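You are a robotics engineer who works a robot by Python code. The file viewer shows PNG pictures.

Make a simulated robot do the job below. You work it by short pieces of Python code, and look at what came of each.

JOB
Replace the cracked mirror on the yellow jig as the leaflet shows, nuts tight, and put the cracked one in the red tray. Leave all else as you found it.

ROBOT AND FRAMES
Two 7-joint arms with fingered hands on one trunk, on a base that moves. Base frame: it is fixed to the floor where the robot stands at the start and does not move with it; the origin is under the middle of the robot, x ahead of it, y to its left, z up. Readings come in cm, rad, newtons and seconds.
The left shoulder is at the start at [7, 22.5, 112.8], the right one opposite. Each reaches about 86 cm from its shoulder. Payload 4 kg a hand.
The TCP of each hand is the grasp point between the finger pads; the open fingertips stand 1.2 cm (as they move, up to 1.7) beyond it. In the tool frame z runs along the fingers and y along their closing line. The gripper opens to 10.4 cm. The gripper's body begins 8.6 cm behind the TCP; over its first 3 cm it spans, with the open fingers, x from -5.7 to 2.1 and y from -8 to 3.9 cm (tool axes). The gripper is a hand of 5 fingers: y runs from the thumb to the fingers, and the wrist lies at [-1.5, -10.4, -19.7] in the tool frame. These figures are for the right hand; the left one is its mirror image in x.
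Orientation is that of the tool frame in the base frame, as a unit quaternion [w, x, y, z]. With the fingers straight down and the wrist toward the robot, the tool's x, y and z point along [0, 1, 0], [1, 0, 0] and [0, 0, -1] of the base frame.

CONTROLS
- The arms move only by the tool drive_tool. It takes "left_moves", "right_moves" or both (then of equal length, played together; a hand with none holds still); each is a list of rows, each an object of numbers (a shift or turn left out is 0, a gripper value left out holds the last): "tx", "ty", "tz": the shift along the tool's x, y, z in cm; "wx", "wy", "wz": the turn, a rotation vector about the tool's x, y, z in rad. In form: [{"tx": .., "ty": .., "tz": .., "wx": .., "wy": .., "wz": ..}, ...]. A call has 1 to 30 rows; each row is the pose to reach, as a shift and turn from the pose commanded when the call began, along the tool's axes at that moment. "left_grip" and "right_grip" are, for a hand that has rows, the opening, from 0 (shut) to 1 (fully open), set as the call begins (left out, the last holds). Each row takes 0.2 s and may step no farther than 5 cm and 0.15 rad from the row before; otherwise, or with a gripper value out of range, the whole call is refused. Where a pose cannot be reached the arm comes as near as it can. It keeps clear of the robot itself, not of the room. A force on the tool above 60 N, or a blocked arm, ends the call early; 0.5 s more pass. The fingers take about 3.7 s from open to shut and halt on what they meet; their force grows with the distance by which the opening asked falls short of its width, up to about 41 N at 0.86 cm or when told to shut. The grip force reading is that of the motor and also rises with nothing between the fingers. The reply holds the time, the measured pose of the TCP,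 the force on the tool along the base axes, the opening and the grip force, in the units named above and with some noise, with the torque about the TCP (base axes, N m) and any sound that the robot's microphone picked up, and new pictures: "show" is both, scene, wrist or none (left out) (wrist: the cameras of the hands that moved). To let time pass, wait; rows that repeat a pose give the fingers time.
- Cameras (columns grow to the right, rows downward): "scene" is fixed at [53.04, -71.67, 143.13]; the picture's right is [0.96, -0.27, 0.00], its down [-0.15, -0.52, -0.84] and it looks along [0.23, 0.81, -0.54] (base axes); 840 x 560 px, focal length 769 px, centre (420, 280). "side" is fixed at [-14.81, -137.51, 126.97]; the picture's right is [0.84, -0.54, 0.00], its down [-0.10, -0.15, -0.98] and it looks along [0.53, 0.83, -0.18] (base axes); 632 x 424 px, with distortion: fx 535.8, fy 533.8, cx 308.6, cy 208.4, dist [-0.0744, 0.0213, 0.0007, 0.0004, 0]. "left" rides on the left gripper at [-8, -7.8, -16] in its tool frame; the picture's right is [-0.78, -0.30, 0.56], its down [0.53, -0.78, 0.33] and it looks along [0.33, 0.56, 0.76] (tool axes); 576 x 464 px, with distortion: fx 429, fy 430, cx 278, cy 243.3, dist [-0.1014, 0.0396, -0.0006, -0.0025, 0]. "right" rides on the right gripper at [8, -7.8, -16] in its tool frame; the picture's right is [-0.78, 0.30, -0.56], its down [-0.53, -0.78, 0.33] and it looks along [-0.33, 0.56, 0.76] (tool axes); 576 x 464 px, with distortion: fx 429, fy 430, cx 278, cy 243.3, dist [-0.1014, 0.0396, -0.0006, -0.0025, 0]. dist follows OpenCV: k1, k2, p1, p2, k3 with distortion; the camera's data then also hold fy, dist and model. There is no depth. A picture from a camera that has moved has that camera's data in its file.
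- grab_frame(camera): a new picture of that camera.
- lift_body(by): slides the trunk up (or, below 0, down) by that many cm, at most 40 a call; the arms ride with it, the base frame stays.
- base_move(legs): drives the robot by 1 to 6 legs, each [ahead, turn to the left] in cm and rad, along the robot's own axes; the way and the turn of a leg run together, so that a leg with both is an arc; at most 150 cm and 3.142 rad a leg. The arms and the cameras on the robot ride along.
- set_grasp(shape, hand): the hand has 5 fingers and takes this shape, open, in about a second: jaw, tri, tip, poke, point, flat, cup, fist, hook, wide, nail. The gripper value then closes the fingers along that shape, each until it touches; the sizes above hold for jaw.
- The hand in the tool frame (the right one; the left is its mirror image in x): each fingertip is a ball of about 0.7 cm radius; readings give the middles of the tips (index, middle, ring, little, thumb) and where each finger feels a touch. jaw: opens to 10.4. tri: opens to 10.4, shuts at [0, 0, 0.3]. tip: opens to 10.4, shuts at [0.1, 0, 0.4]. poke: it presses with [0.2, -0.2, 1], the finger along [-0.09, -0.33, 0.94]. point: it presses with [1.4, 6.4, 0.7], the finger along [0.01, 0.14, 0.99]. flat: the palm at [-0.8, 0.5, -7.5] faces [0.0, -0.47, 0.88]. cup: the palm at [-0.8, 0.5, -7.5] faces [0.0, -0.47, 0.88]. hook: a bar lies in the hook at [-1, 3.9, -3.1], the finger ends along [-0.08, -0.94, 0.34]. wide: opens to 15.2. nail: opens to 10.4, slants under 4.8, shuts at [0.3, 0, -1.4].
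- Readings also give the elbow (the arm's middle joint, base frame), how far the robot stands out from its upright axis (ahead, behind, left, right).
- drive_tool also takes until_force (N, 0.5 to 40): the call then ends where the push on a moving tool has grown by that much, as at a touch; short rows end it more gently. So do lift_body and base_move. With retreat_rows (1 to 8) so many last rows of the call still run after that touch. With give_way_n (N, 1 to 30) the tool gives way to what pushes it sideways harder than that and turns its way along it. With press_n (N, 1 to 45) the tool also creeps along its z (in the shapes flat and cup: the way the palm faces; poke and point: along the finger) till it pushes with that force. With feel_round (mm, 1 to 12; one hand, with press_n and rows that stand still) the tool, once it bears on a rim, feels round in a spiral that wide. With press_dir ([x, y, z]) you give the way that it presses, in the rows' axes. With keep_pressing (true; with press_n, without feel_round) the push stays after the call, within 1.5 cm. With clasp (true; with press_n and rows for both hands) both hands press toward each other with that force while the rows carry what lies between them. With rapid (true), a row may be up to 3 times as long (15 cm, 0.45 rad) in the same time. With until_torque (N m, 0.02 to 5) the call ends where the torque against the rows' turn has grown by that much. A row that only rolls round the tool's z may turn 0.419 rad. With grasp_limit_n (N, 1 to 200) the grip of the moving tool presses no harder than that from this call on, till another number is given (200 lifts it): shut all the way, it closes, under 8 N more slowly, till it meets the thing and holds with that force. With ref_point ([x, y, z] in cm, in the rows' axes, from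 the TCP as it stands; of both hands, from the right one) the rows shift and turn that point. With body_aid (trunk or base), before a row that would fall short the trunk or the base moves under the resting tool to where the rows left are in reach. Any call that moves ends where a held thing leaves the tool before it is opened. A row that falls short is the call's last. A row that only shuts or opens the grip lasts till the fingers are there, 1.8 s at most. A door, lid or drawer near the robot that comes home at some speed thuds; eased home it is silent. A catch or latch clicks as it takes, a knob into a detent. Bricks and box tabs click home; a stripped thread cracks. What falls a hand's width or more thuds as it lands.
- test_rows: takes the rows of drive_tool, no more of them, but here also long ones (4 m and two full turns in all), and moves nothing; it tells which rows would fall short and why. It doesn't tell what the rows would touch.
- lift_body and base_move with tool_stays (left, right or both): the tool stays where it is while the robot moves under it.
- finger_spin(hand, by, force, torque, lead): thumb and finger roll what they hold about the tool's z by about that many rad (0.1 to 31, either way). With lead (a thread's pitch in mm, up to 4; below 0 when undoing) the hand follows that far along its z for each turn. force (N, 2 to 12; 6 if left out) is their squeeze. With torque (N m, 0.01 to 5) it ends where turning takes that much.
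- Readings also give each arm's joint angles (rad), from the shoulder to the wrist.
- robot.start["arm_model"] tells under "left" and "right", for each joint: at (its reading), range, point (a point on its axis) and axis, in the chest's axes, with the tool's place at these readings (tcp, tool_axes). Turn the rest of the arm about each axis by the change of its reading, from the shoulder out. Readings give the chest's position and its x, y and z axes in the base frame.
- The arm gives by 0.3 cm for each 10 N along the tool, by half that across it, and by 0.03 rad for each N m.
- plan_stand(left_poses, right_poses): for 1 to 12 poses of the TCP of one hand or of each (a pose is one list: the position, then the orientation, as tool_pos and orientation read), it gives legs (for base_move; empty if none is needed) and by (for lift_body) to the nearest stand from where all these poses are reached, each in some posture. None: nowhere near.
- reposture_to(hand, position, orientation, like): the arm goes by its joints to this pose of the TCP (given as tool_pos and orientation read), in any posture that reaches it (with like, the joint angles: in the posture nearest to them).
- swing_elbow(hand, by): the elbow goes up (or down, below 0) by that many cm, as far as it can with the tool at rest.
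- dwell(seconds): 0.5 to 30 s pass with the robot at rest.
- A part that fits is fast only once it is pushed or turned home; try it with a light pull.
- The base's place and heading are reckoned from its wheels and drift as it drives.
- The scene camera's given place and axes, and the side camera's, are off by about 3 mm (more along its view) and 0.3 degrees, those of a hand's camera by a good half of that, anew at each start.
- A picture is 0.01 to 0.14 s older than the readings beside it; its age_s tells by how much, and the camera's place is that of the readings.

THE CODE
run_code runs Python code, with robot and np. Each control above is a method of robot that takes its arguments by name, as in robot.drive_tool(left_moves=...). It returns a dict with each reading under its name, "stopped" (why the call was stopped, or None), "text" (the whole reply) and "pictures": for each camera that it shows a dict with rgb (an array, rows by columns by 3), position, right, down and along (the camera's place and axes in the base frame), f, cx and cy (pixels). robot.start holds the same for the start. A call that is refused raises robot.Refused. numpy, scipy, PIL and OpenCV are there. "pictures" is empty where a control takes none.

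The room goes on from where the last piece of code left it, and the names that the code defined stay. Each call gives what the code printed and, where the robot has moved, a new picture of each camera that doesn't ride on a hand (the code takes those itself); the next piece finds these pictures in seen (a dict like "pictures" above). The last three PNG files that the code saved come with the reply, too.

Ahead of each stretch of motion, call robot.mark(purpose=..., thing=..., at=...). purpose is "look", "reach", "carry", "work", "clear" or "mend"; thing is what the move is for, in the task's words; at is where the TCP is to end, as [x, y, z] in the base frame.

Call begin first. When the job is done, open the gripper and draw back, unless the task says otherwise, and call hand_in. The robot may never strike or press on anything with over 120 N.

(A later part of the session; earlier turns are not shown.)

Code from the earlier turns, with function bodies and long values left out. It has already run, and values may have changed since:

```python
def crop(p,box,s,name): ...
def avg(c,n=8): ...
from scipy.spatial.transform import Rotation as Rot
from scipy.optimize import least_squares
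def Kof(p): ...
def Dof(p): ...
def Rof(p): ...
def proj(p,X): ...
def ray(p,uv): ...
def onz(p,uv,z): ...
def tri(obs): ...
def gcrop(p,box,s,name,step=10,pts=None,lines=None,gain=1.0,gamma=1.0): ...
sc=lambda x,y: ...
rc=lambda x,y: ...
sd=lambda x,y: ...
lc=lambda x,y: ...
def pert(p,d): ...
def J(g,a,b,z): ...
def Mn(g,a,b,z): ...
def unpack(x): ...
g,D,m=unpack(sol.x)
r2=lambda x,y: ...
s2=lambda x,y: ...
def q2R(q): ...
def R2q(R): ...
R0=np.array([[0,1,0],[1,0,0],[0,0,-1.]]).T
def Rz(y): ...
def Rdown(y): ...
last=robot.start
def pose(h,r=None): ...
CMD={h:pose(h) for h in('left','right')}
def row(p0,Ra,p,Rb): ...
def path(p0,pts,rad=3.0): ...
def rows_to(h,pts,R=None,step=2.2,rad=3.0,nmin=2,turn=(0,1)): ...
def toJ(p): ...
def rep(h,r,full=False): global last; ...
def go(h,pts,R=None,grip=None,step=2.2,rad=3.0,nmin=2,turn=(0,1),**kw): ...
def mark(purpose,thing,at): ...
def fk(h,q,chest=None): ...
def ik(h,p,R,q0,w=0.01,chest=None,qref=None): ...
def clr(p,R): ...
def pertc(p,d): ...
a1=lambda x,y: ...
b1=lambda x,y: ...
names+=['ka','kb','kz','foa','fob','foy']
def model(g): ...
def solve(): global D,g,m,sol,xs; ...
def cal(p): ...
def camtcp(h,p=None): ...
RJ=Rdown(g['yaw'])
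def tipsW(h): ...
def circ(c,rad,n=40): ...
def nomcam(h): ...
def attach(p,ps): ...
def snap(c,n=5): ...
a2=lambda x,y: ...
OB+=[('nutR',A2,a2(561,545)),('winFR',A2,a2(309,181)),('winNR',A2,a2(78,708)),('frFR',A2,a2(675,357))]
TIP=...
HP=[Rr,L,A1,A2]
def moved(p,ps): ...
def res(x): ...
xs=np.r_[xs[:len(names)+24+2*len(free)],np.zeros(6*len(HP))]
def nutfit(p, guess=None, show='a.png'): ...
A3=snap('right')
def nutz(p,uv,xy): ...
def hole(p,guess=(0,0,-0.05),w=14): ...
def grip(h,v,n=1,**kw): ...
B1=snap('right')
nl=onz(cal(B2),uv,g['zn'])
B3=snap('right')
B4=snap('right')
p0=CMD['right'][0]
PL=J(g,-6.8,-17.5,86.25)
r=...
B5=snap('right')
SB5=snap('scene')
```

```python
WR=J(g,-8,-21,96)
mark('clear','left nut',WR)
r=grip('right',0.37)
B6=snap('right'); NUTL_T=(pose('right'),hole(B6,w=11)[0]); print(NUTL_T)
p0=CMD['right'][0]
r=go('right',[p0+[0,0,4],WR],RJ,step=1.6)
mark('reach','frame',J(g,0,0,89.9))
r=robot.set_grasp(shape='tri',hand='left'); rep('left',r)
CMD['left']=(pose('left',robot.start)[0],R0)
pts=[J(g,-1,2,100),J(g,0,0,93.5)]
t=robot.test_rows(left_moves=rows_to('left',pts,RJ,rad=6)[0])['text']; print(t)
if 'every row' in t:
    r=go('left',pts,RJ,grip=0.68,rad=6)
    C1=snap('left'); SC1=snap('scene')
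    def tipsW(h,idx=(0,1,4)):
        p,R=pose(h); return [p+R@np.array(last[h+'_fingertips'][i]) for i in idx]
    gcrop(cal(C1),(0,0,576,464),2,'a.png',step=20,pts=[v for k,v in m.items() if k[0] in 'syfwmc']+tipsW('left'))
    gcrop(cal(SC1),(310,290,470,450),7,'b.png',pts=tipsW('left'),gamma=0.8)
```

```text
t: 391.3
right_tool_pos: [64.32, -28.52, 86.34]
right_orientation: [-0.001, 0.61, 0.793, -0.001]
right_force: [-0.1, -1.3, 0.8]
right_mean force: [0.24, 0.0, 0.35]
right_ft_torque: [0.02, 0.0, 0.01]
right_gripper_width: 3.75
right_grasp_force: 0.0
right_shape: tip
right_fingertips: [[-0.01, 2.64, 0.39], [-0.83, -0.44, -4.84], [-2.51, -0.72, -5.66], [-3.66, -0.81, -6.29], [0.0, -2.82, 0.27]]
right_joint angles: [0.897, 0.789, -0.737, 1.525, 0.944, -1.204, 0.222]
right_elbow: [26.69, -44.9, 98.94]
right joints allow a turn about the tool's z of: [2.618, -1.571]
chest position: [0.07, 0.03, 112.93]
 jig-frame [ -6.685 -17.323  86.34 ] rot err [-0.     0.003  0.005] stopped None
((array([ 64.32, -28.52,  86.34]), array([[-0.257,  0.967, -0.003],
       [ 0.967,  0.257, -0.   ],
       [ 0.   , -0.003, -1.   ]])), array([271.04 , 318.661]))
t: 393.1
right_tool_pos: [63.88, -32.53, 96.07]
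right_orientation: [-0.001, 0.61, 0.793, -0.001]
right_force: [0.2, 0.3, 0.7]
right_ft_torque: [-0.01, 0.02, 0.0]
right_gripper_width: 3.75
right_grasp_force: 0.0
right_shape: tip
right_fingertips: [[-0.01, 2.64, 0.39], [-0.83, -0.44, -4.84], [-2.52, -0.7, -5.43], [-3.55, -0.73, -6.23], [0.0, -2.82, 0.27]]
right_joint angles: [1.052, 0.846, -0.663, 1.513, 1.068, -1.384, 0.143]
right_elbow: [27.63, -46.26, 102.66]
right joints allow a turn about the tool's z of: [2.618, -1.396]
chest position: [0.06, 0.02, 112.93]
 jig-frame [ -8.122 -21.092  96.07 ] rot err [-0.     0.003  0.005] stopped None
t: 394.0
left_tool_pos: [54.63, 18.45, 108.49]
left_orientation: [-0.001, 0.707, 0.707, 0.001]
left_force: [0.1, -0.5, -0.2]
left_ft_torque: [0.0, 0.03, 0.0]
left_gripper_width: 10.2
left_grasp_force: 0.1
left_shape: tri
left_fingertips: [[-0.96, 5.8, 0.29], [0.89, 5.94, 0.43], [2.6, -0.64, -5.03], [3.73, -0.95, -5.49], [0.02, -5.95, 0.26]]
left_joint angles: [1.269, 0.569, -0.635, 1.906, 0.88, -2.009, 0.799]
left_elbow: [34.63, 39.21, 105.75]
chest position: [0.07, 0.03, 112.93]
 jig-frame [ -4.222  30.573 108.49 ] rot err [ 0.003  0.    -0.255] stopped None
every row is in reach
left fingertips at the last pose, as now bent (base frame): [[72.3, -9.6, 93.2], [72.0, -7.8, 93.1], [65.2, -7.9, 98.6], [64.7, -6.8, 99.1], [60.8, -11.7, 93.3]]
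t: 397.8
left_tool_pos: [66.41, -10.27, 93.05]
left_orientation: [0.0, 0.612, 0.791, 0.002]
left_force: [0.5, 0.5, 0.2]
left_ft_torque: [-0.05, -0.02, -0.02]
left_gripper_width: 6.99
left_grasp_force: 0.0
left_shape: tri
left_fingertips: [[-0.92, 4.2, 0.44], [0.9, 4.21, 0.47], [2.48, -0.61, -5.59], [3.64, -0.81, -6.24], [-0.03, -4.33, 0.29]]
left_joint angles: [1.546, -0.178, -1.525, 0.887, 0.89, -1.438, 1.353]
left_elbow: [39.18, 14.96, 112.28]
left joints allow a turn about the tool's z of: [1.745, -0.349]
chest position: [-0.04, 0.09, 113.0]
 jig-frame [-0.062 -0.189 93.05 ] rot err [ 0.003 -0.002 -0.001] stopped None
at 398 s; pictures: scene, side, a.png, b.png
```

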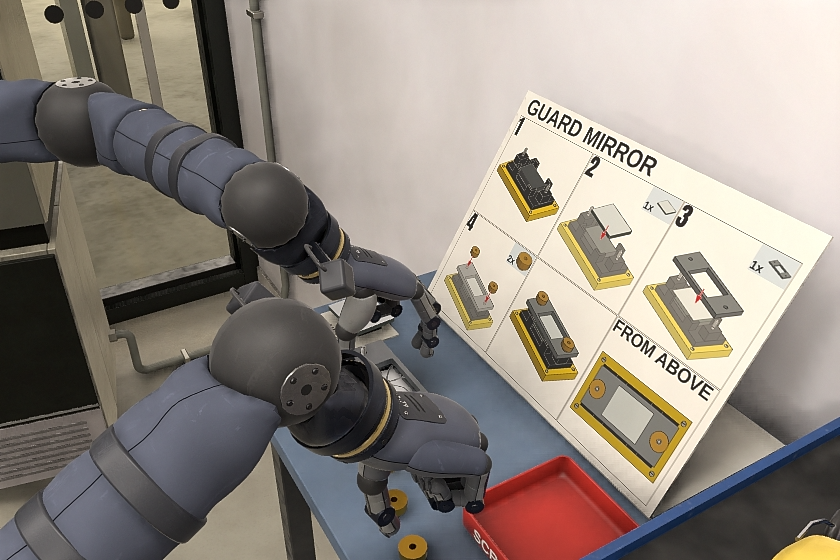

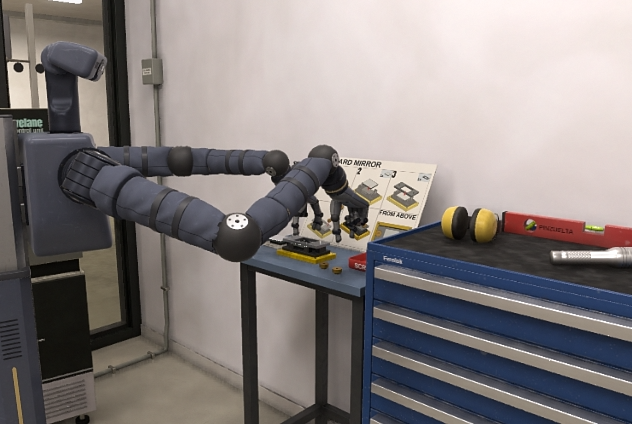

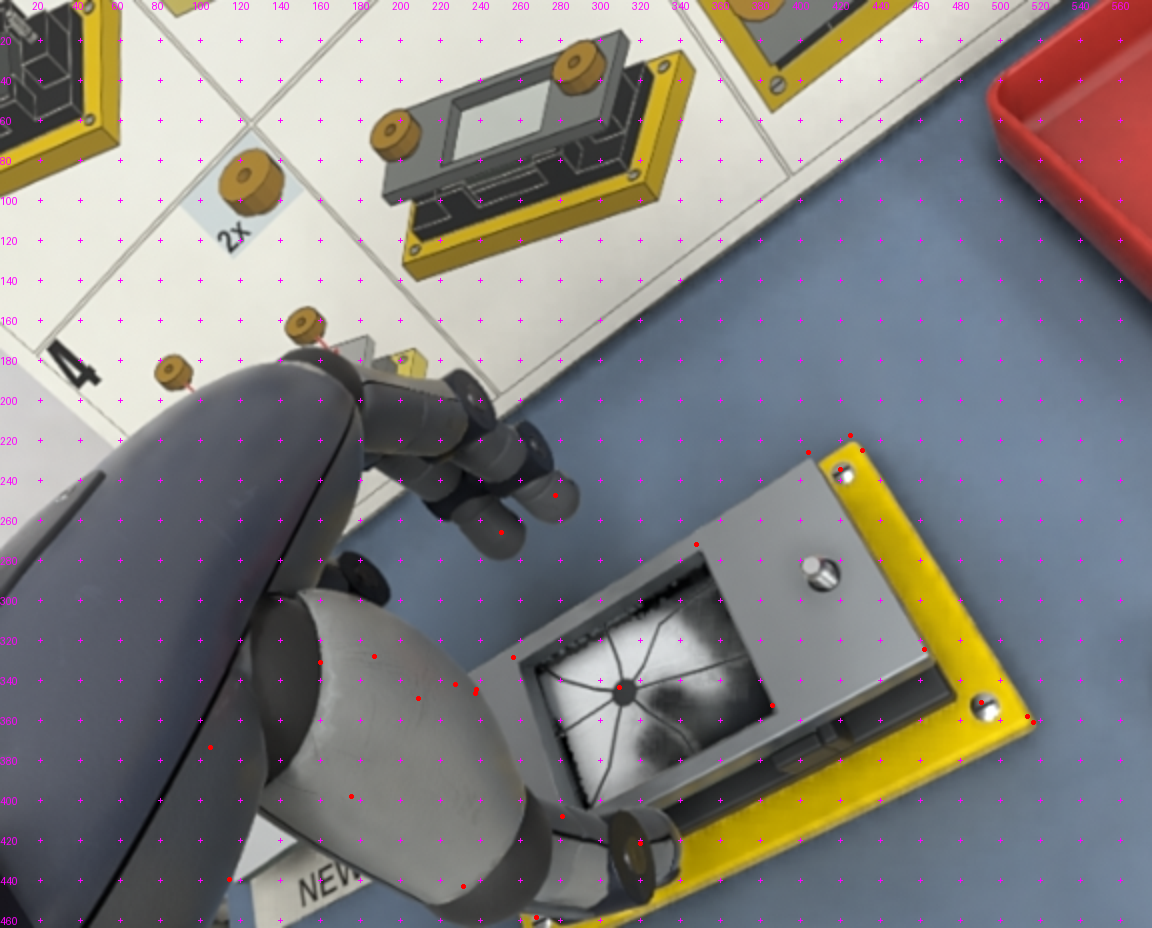

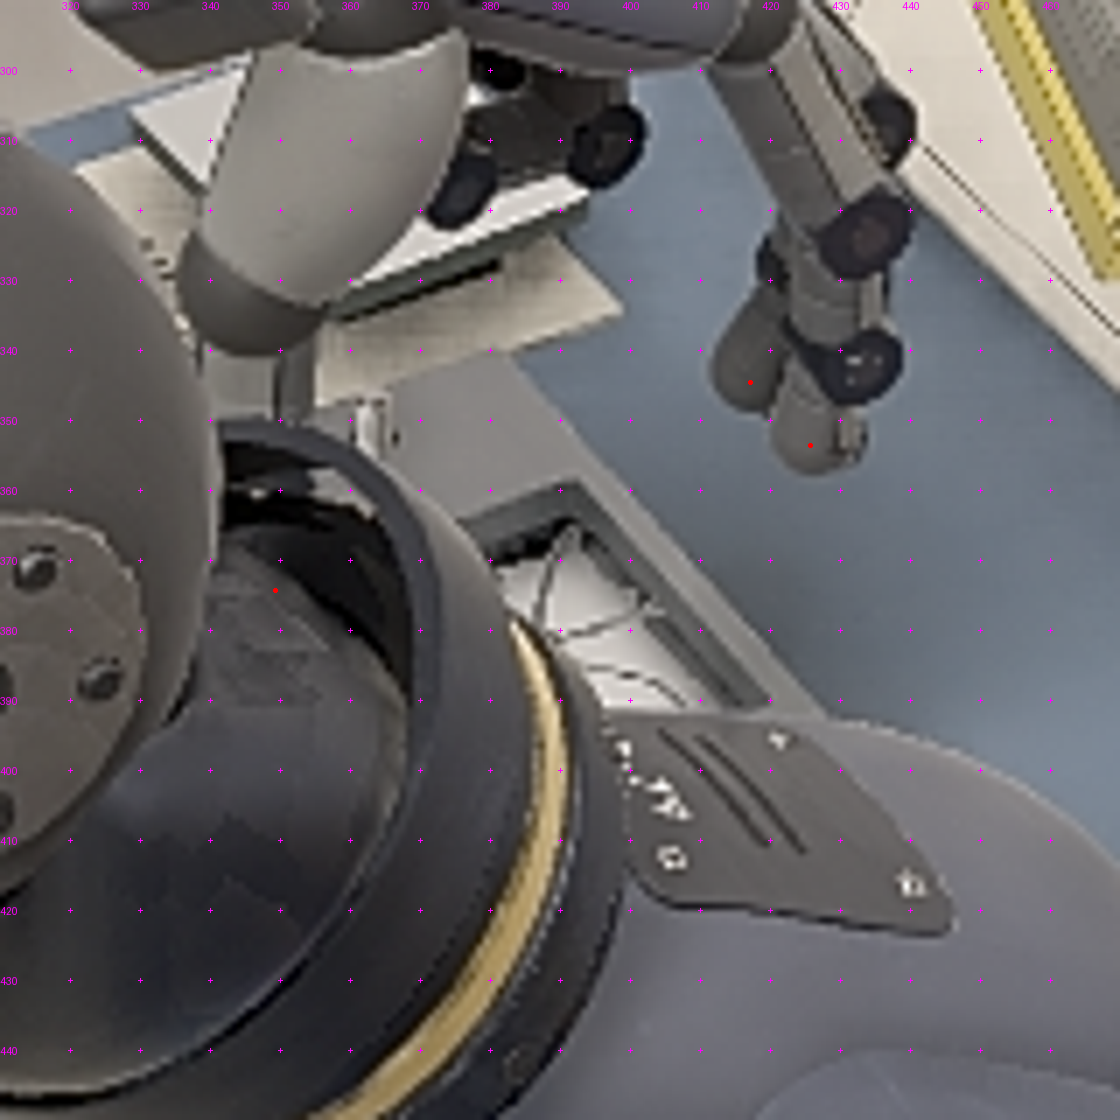

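```python
gcrop(C1,(230,205,390,370),7,'a.png',gamma=0.8)
gcrop(C1,(370,210,530,380),7,'b.png',gamma=0.8)
RC1=snap('right'); gcrop(cal(RC1),(0,0,576,464),2,'c.png',step=20,pts=[v for k,v in m.items() if k[0] in 'syfwmc']+tipsW('left'))
```

```text
at 398 s; pictures: a.png, b.png, c.png
```

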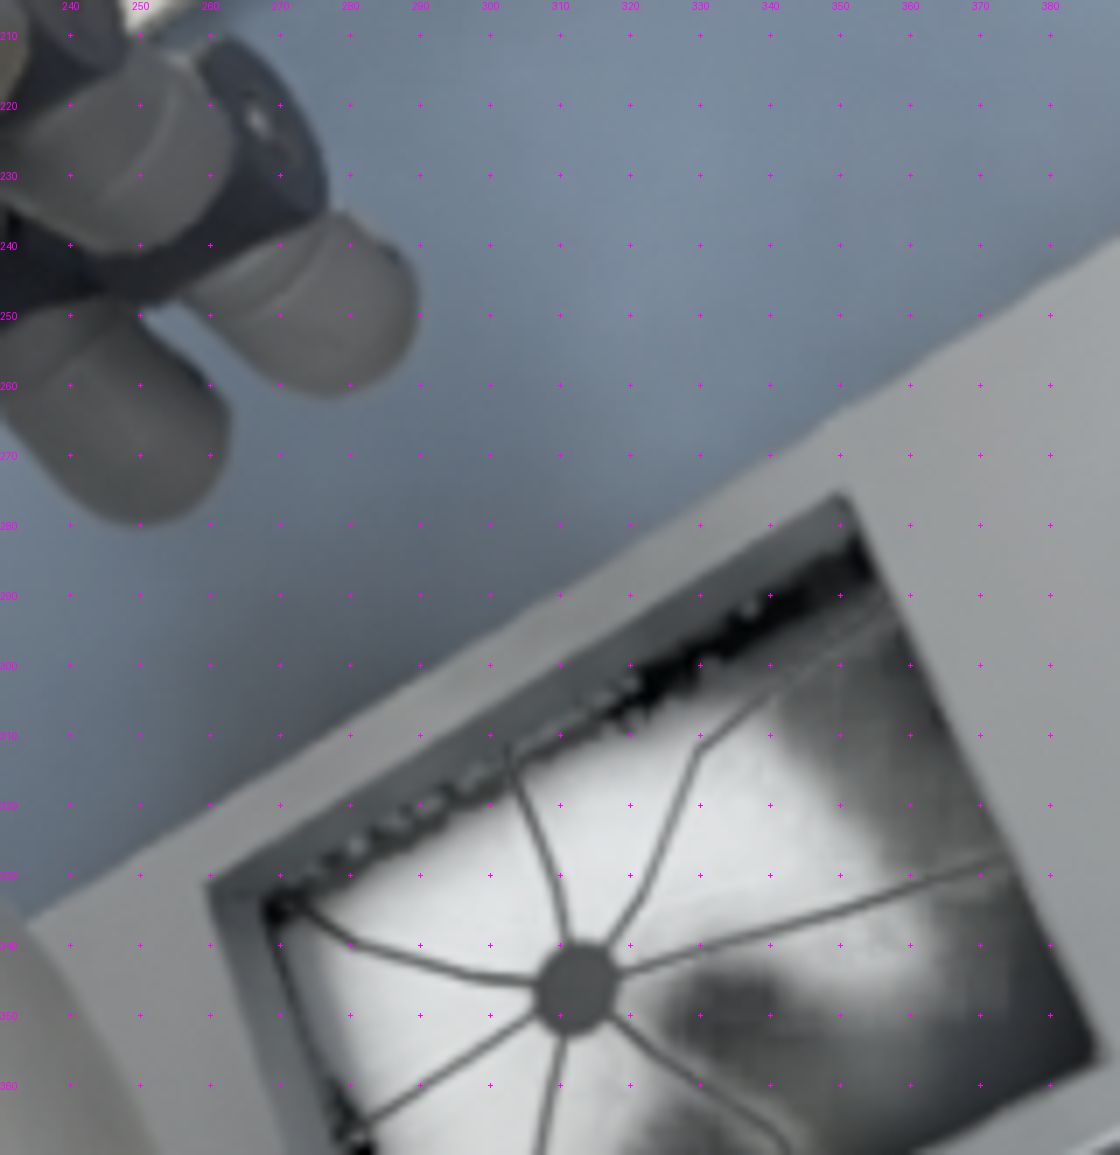

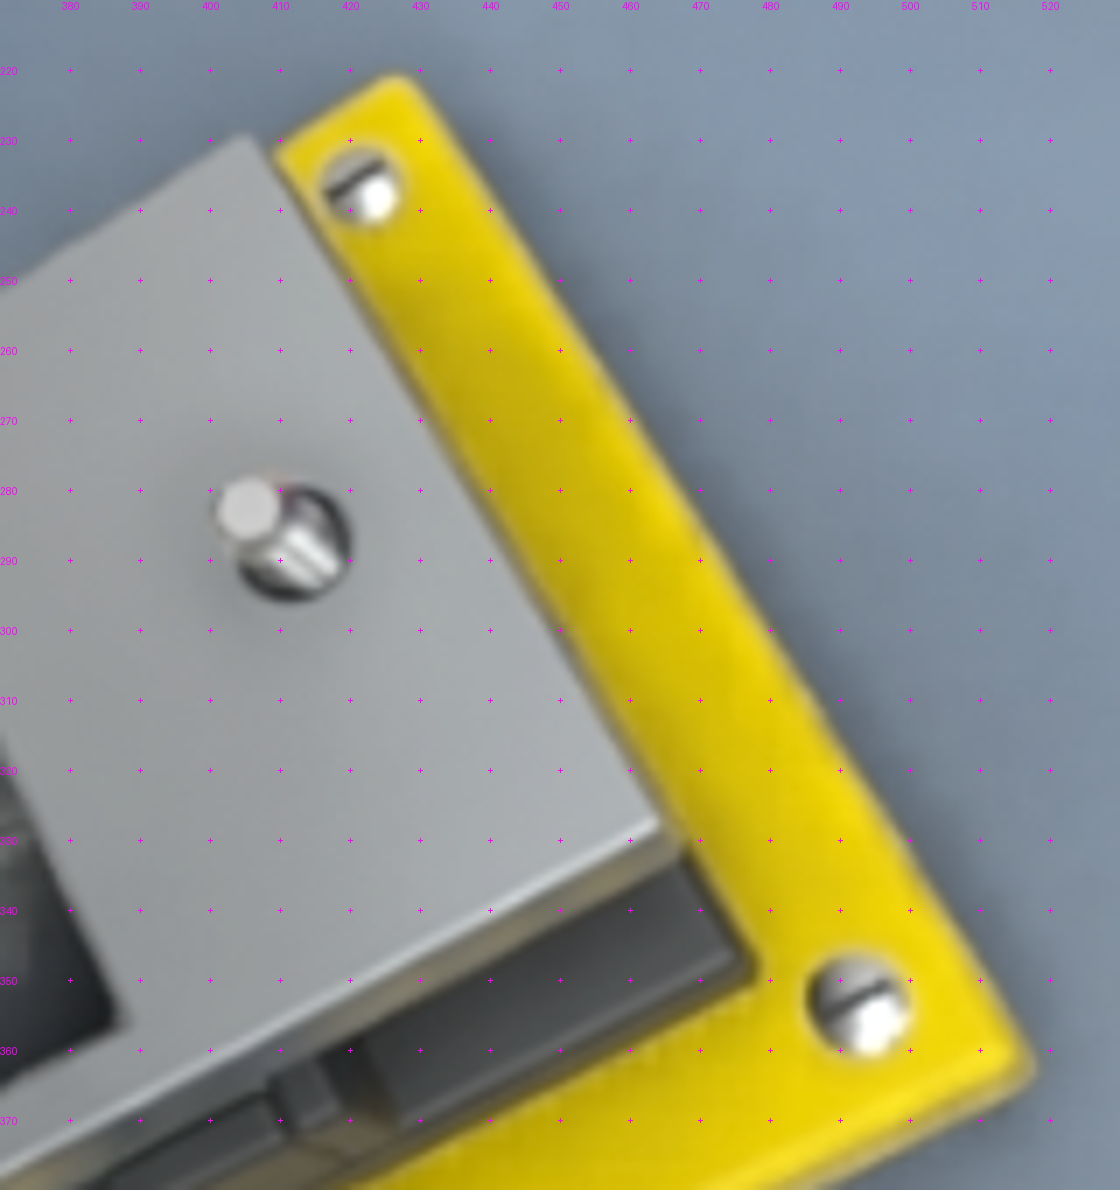

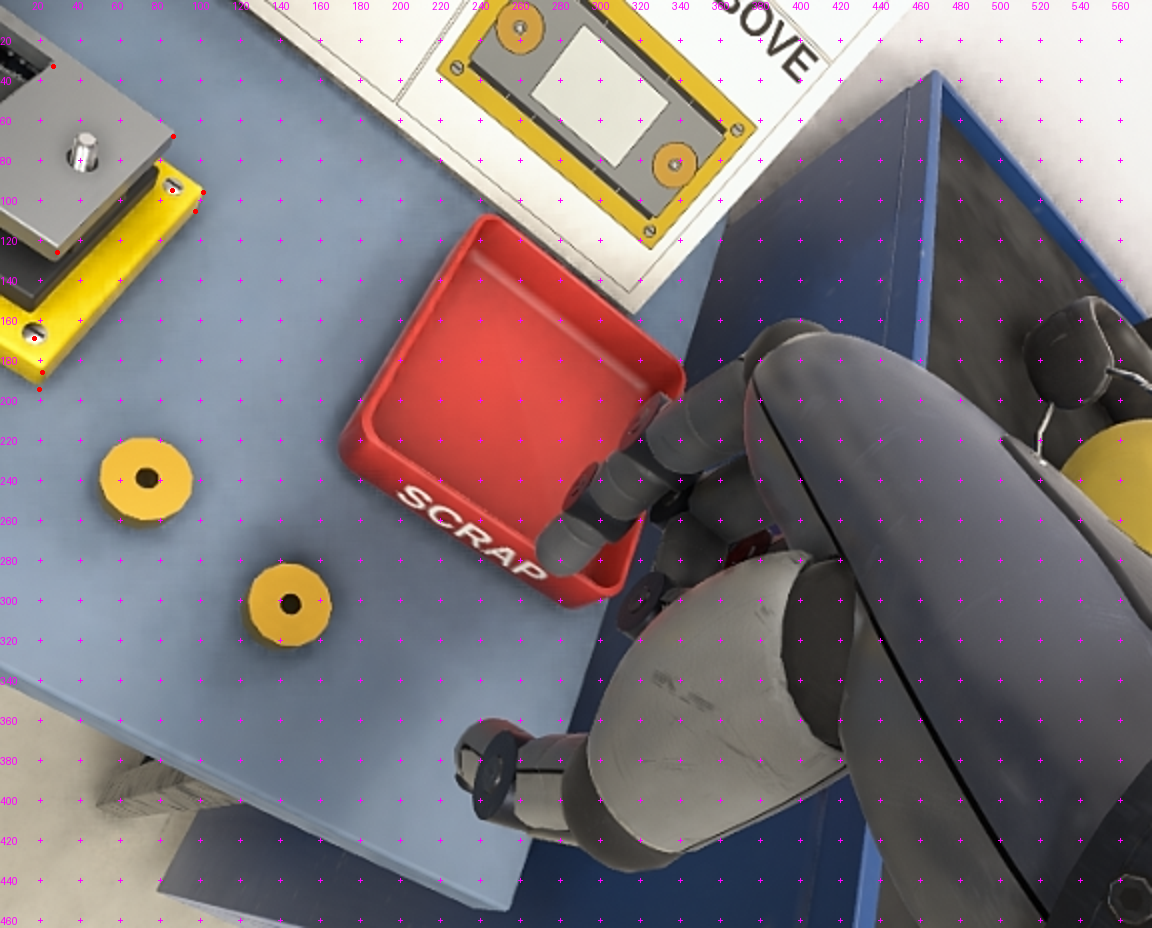

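```python
c1=lambda x,y:(230+x/7,205+y/7); c2=lambda x,y:(370+x/7,210+y/7)
n_old=len(names); names+=['zs']; xs=np.r_[xs[:n_old],90.75,xs[n_old:]]
_model2=model
def model(g):
    m=_model2(g); m['studR']=J(g,0,-g['nb'],g['zs']); m['studL']=J(g,0,g['nb'],g['zs']); return m
OB+=[('winFR',C1,c1(843,488)),('winFL',C1,c1(202,884)),('winNR',C1,c1(1108,1060)),('crack',C1,c1(576,989)),('frFR',C1,c2(246,130)),('frNR',C1,c2(665,824)),
     ('screwFR',C1,c2(362,186)),('screwNR',C1,c2(858,1005)),('studR',C1,c2(247,507)),('studR',SB5,(320+649/7,320+596/7)),('studL',SB5,(320+301/7,320+186/7))]
TIP+=[([-0.92,4.2,0.44],C1,C1,c1(330,309),1.5),([0.9,4.21,0.47],C1,C1,c1(141,438),1.5),([-0.92,4.2,0.44],C1,SC1,(310+815/7,290+432/7),0.8),([0.9,4.21,0.47],C1,SC1,(310+757/7,290+368/7),0.8)]
HP.append(C1); xs=np.r_[xs,np.zeros(6)]
import inspect
_res=res
def res(x):
    r=_res(x); n=6*len(HP); r[-n:]*=np.tile([0.5]*3+[0.66]*3,len(HP)); return r
solve(); res(xs)
ps=res.tp[id(C1)]; print('left tool',toJ(ps[0]),Rot.from_matrix(ps[1]@Rdown(g['yaw']).T).as_rotvec())
gcrop(A3,(115,0,305,180),6,'a.png',gamma=0.8)
gcrop(B1,(0,85,180,295),5.5,'b.png',gamma=0.8)
gcrop(A3,(115,190,305,400),5.5,'c.png',gamma=0.7)
```

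```text
cx 66.402±0.050; cy -10.092±0.053; yaw 0.255±0.002; zt 85.128±0.070; zy 86.312±0.063; zf 89.736±0.056; zn 91.213±0.060; ya 4.446±0.017; yb 7.758±0.024; sa 3.691±0.015; sb 6.997±0.023; fa 2.828±0.012; fb 6.761±0.021; wa 2.321±0.010; wb 3.132±0.012; nb 5.578±0.019; mx 67.092±0.064; my 7.197±0.069; myaw 0.323±0.005; mz 86.883±0.074; ma 2.804±0.019; mb 3.484±0.020; ka 0.275±0.028; kb 0.677±0.022; kz 88.981±0.077; foa 0.009±0.013; fob -0.003±0.010; foy 0.001±0.002; zs 90.683±0.066
scene [-0.079 -0.188 -0.164] [-0.103  3.513 -0.373]
side [ 0.026  0.023 -0.004] [ 2.817 -1.36   1.001]
left [ 0.128 -0.287 -0.157] [-2.875 -2.015 -0.455]
right [-0.041  0.071  0.004] [0.73  0.744 0.318]
rms 0.6483111408130493 [ 67.81  -15.489  91.213] [64.994 -4.695 91.213]
winNR scene [-1.233  0.666]
leafL scene [0.54  0.966]
winNL scene [1.01  0.003]
frFL scene [-1.237 -0.61 ]
fix [ 1.462 -0.235 -0.196 -0.746 -0.504  0.137  0.316  0.169  0.049 -0.349 -0.454  0.712 -0.103 -0.344 -0.012 -0.201 -0.036  0.744 -0.322  0.969]
left tool [ 0.027 -0.158 93.125] [ 0.004 -0.003 -0.002]
at 398 s; pictures: a.png, b.png, c.png
```

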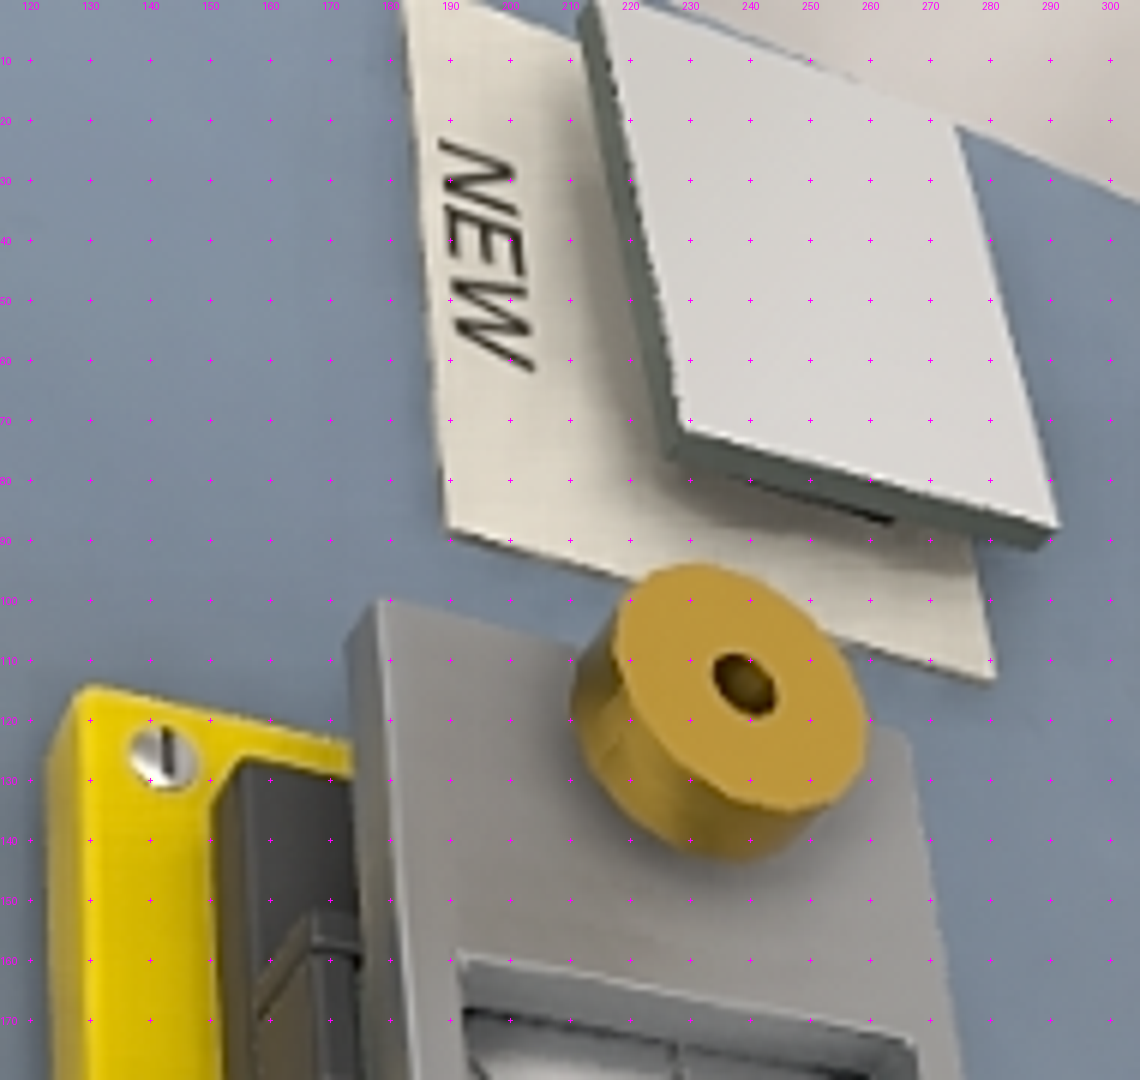

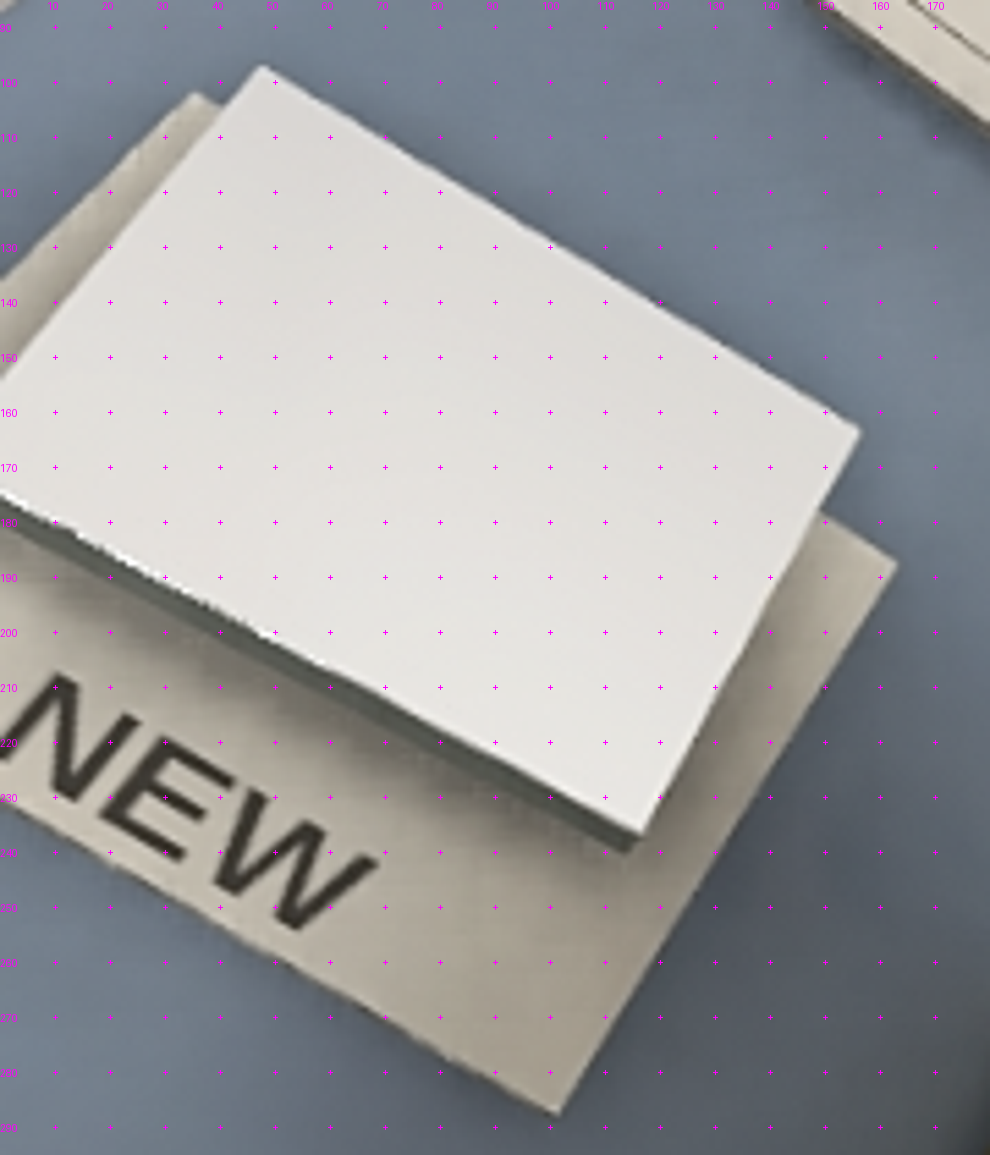

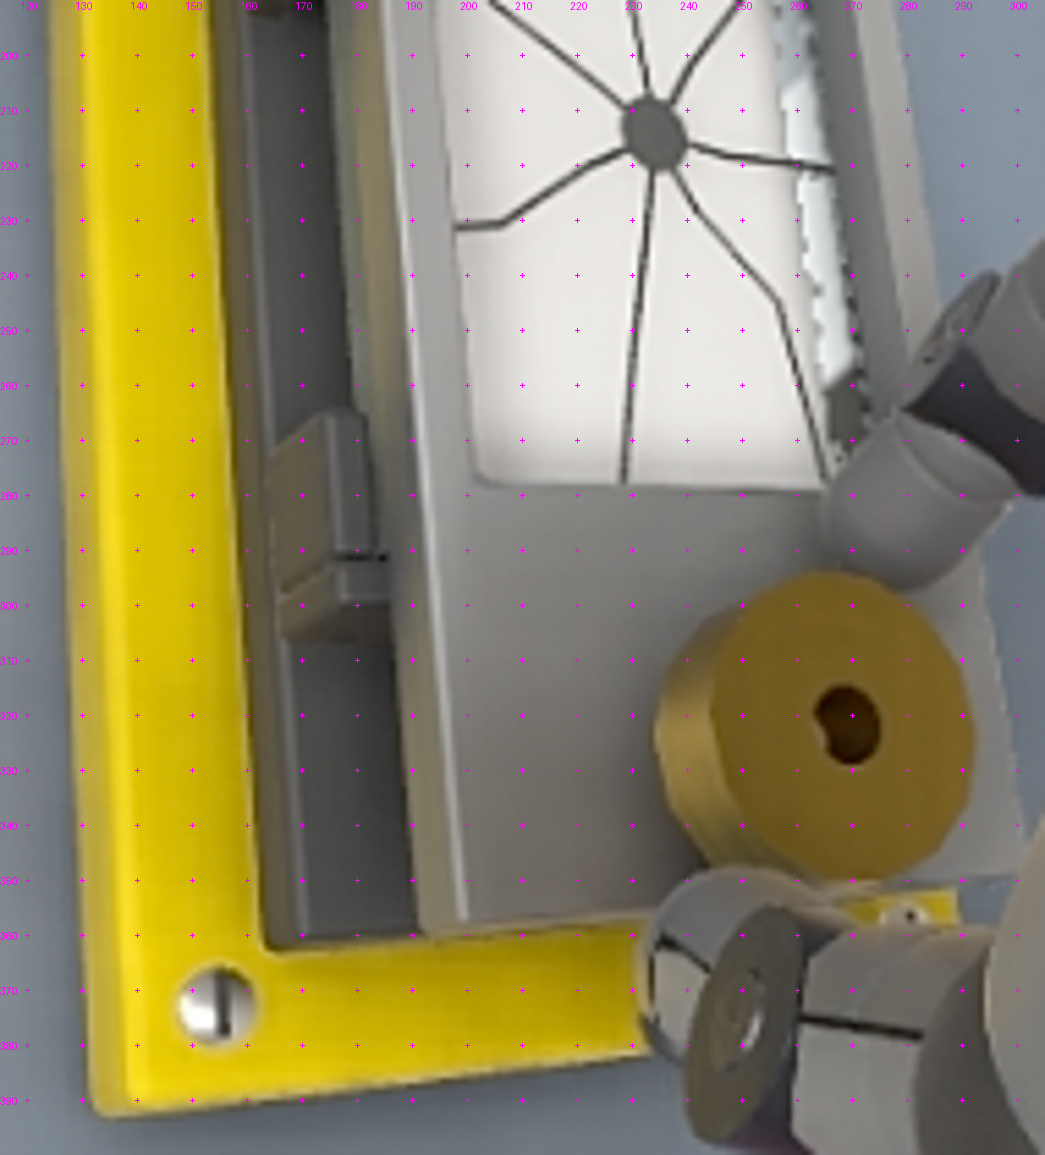

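```python
a3=lambda x,y:(115+x/6,y/6); bb=lambda x,y:(x/5.5,85+y/5.5); a3b=lambda x,y:(115+x/5.5,190+y/5.5); bn=lambda x,y:(177+x/7,259+y/7)
n_old=len(names); names+=['tf','tm']; xs=np.r_[xs[:n_old],0.65,0.5,xs[n_old:]]
_model3=model
def model(g):
    m=_model3(g)
    for k in('NR','NL','FR','FL'): m['fr'+k+'b']=m['fr'+k]-[0,0,g['tf']]; m['m'+k+'b']=m['m'+k]-[0,0,g['tm']]
    return m
OB+=[('mNR',A3,a3(681,426)),('mFR',A3,a3(1060,528)),('mFL',A3,a3(952,122)),('mNRb',A3,a3(663,459)),('mFRb',A3,a3(1037,554)),('cardFR',A3,a3(995,680)),
     ('frNL',A3,a3(377,596)),('frNLb',A3,a3(345,642)),('frFL',A3,a3(908,734)),('nutL',A3,a3(745,684)),('screwNL',A3,a3(163,759)),('winNL',A3,a3(456,953)),('winFL',A3,a3(917,1041)),
     ('crack',A3,a3b(654,134)),('screwNR',A3,a3b(217,1006)),('frNR',A3,a3b(463,921)),('frNRb',A3,a3b(420,935)),
     ('mFL',B1,bb(260,63)),('mFR',B1,bb(862,431)),('mNR',B1,bb(641,835)),('mNRb',B1,bb(626,856)),('cardFR',B1,bb(899,564)),
     ('nutL',B1,bn(490,467)),('screwFL',B1,bn(228,118))]
HP+=[A3,B1]; xs=np.r_[xs,np.zeros(12)]
solve(); res(xs)
for p in HP: ps=res.tp[id(p)]; print(p['cam'],ps[0]-p['tool'][0],Rot.from_matrix(ps[1]@p['tool'][1].T).as_rotvec())
ps=res.tp[id(C1)]; print('left tool',toJ(ps[0]),Rot.from_matrix(ps[1]@Rdown(g['yaw']).T).as_rotvec())
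```

```text
cx 66.435±0.042; cy -10.043±0.042; yaw 0.253±0.002; zt 85.141±0.063; zy 86.320±0.056; zf 89.750±0.050; zn 91.202±0.053; ya 4.451±0.016; yb 7.770±0.022; sa 3.698±0.013; sb 7.006±0.019; fa 2.835±0.010; fb 6.771±0.018; wa 2.330±0.009; wb 3.140±0.011; nb 5.595±0.016; mx 67.151±0.053; my 7.222±0.057; myaw 0.322±0.003; mz 86.909±0.063; ma 2.804±0.013; mb 3.499±0.013; ka 0.272±0.026; kb 0.676±0.021; kz 88.979±0.067; foa 0.002±0.011; fob -0.005±0.009; foy 0.001±0.001; zs 90.687±0.061; tf 0.775±0.034; tm 0.546±0.033
scene [-0.126 -0.219 -0.184] [-0.183  2.546 -1.548]
side [0.025 0.021 0.001] [ 2.729 -1.363  0.861]
left [ 0.123 -0.283 -0.15 ] [-3.354 -1.515 -0.931]
right [-0.042  0.09  -0.046] [0.077 1.228 0.487]
rms 0.6603368350745076 [ 67.836 -15.459  91.202] [65.034 -4.627 91.202]
winNR scene [-1.348  0.669]
leafL scene [0.551 0.956]
frFL scene [-1.217 -0.689]
fix [ 1.6   -0.346 -0.048 -1.023 -0.333  0.07   0.444  0.15   0.193 -0.476 -0.309  0.454  0.112 -0.259  0.202 -0.102 -0.232  0.789 -0.519  1.017]
right [-0.017 -0.017 -0.026] [-0.001  0.002 -0.001]
left [ 0.035 -0.054  0.001] [-0.002 -0.    -0.   ]
right [ 0.002  0.069 -0.039] [ 0.002 -0.001 -0.002]
right [ 0.032  0.022 -0.008] [ 0.    -0.001 -0.   ]
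left [0.066 0.043 0.106] [ 0.002 -0.    -0.002]
right [ 0.02  -0.045 -0.064] [-0.001 -0.     0.004]
right [-0.128 -0.028  0.007] [0.001 0.001 0.002]
left tool [-0.006 -0.189 93.156] [ 0.005 -0.003 -0.001]
at 398 s; pictures: none, as the robot has not moved
```

```python
RJ=Rdown(g['yaw'])
def dJ(a,b,z): return J(g,a,b,z)-J(g,0,0,0)
r=go('left',[CMD['left'][0]+dJ(0.05,0.19,89.85-93.156)],step=0.7,until_force=3)
C2=snap('left'); SC2=snap('scene')
def rect(a,b,z,F=None):
    F=F or (lambda a,b,z:J(g,a,b,z)); c=[F(-a,-b,z),F(a,-b,z),F(a,b,z),F(-a,b,z),F(-a,-b,z)]
    return np.concatenate([np.linspace(c[i],c[i+1],6) for i in range(4)])
def frl(dz=0): return [rect(g['fa'],g['fb'],g['zf']+dz),rect(g['wa'],g['wb'],g['zf']+dz),circ(m['studR'],0.22),circ(m['studL'],0.22)]
gcrop(cal(C2),(190,180,510,450),3.6,'a.png',step=20,pts=tipsW('left')+[m['crack'],m['screwFR'],m['screwNR']],lines=frl(),gamma=0.8)
gcrop(cal(SC2),(370,330,460,410),11,'b.png',pts=tipsW('left'),gamma=0.8)
```

```text
t: 399.7
left_tool_pos: [66.67, -9.91, 90.1]
left_orientation: [0.001, 0.612, 0.791, 0.003]
left_force: [0.0, 0.3, 0.6]
left_ft_torque: [0.01, 0.01, -0.02]
left_gripper_width: 6.99
left_grasp_force: 0.1
left_shape: tri
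left_fingertips: [[-0.92, 4.2, 0.44], [0.9, 4.21, 0.47], [2.48, -0.61, -5.59], [3.64, -0.81, -6.24], [-0.03, -4.33, 0.29]]
left_joint angles: [1.492, -0.173, -1.545, 0.887, 0.852, -1.401, 1.374]
left_elbow: [39.19, 15.19, 110.55]
left joints allow a turn about the tool's z of: [1.745, -0.349]
chest position: [-0.03, 0.08, 113.0]
 jig-frame [ 0.261  0.07  90.1  ] rot err [ 0.004 -0.005  0.001] stopped None
at 400 s; pictures: scene, side, a.png, b.png
```

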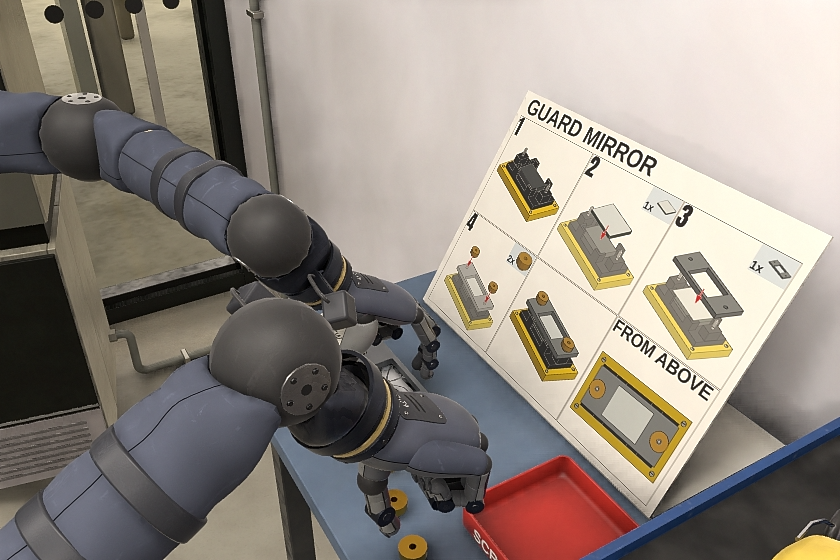

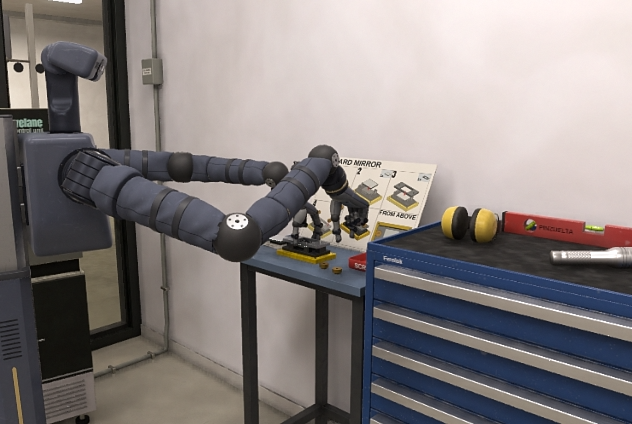

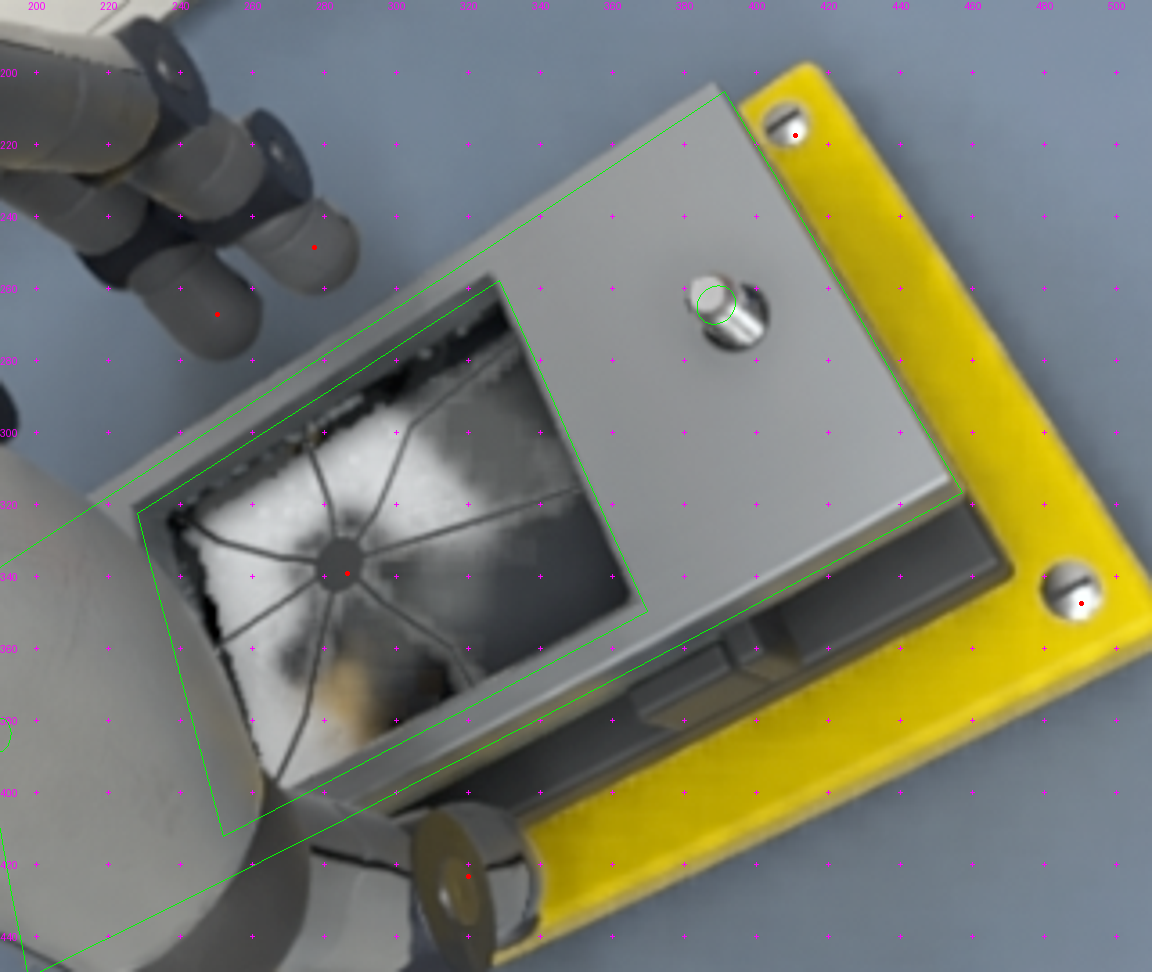

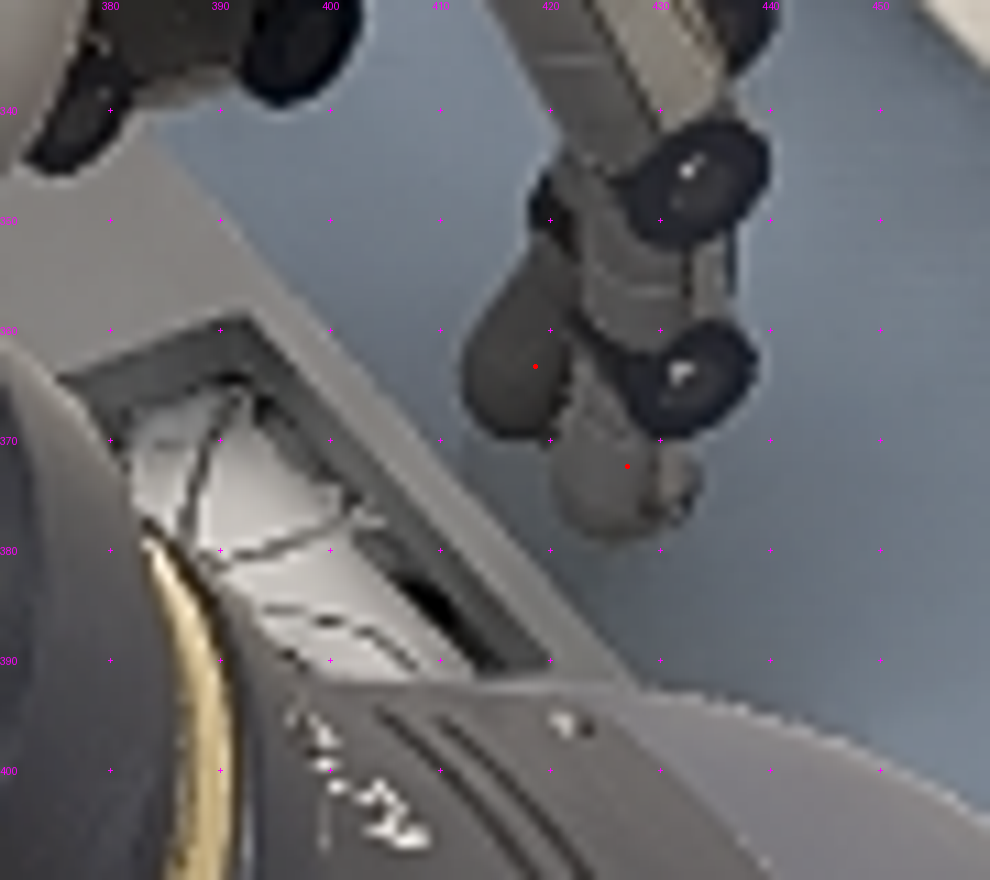

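```python
def pnp(p,obs,quiet=False):
    def ps(d): return (p['tool'][0]+d[:3],Rot.from_rotvec(d[3:]).as_matrix()@p['tool'][1])
    def f(d):
        C=cal(moved(p,ps(d))); return np.r_[np.concatenate([(proj(C,m[k] if isinstance(k,str) else k)[0]-uv)/0.45 for k,uv in obs]),d[:3]/0.12,d[3:]/0.003]
    s=least_squares(f,np.zeros(6)); o=ps(s.x)
    if not quiet: print('pnp',toJ(o[0]),Rot.from_matrix(o[1]@Rdown(g['yaw']).T).as_rotvec().round(4),'sd',np.sqrt(np.diag(np.linalg.inv(s.jac.T@s.jac)))[:3],'res',(s.fun[:-6]*.45).round(1))
    return moved(p,o)
cc=lambda x,y:(190+x/3.6,180+y/3.6)
C2t=pnp(C2,[('studR',cc(708,295)),('crack',cc(339,564)),('screwFR',cc(786,124)),('screwNR',cc(1072,590)),('frFR',cc(716,81)),('frNR',cc(951,477)),('winFR',cc(491,272)),('winNR',cc(637,600)),('winFL',cc(129,505))])
```

```text
pnp [ 0.122  0.046 90.02 ] [ 0.003 -0.003 -0.001] sd [0.013 0.011 0.029] res [-0.5 -0.5  0.1 -0.1  0.2  0.4 -0.1  0.4 -0.4 -0.1  0.3  0.5 -0.1 -0.4  0.3 -0.2  0.3  0.1]
at 400 s; pictures: none, as the robot has not moved
```

```python
def close(h,d,lim=8,n=6):
    p0,R=CMD[h]; rw=row(p0,R,p0+d,R)
    r=robot.drive_tool(**{h+'_moves':[rw]*n,h+'_grip':0.0},grasp_limit_n=lim); rep(h,r); CMD[h]=(p0+d,R); return r
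r=close('left',dJ(-0.06,-0.03,-0.17))
C3=snap('left')
gcrop(cal(C3),(190,180,510,450),3.6,'a.png',step=20,pts=tipsW('left')+[m['crack'],m['screwFR'],m['screwNR']],gamma=0.8)
```

```text
t: 401.4
left_tool_pos: [66.46, -9.98, 89.95]
left_orientation: [0.0, 0.612, 0.791, 0.002]
left_force: [0.2, 0.5, -1.2]
left_mean force: [0.16, 0.01, -0.1]
left_ft_torque: [-0.01, -0.02, 0.03]
left_gripper_width: 5.29
left_grasp_force: 8.3
left_shape: tri
left_fingertips: [[-0.92, 3.29, 0.39], [0.85, 3.29, 0.42], [2.34, -0.71, -6.1], [3.53, -0.7, -6.7], [0.06, -3.46, 0.31]]
left_touch: [[-0.89, 2.83, 0.37], [0.83, 2.76, 0.31], -, -, [0.04, -2.99, 0.28]]
left_joint angles: [1.492, -0.169, -1.545, 0.892, 0.852, -1.403, 1.375]
left_elbow: [39.19, 15.19, 110.55]
left joints allow a turn about the tool's z of: [1.745, -0.349]
chest position: [-0.02, 0.09, 113.0]
 jig-frame [ 0.04   0.055 89.95 ] rot err [ 0.003 -0.002  0.001] stopped None
at 401 s; pictures: scene, side, a.png
```

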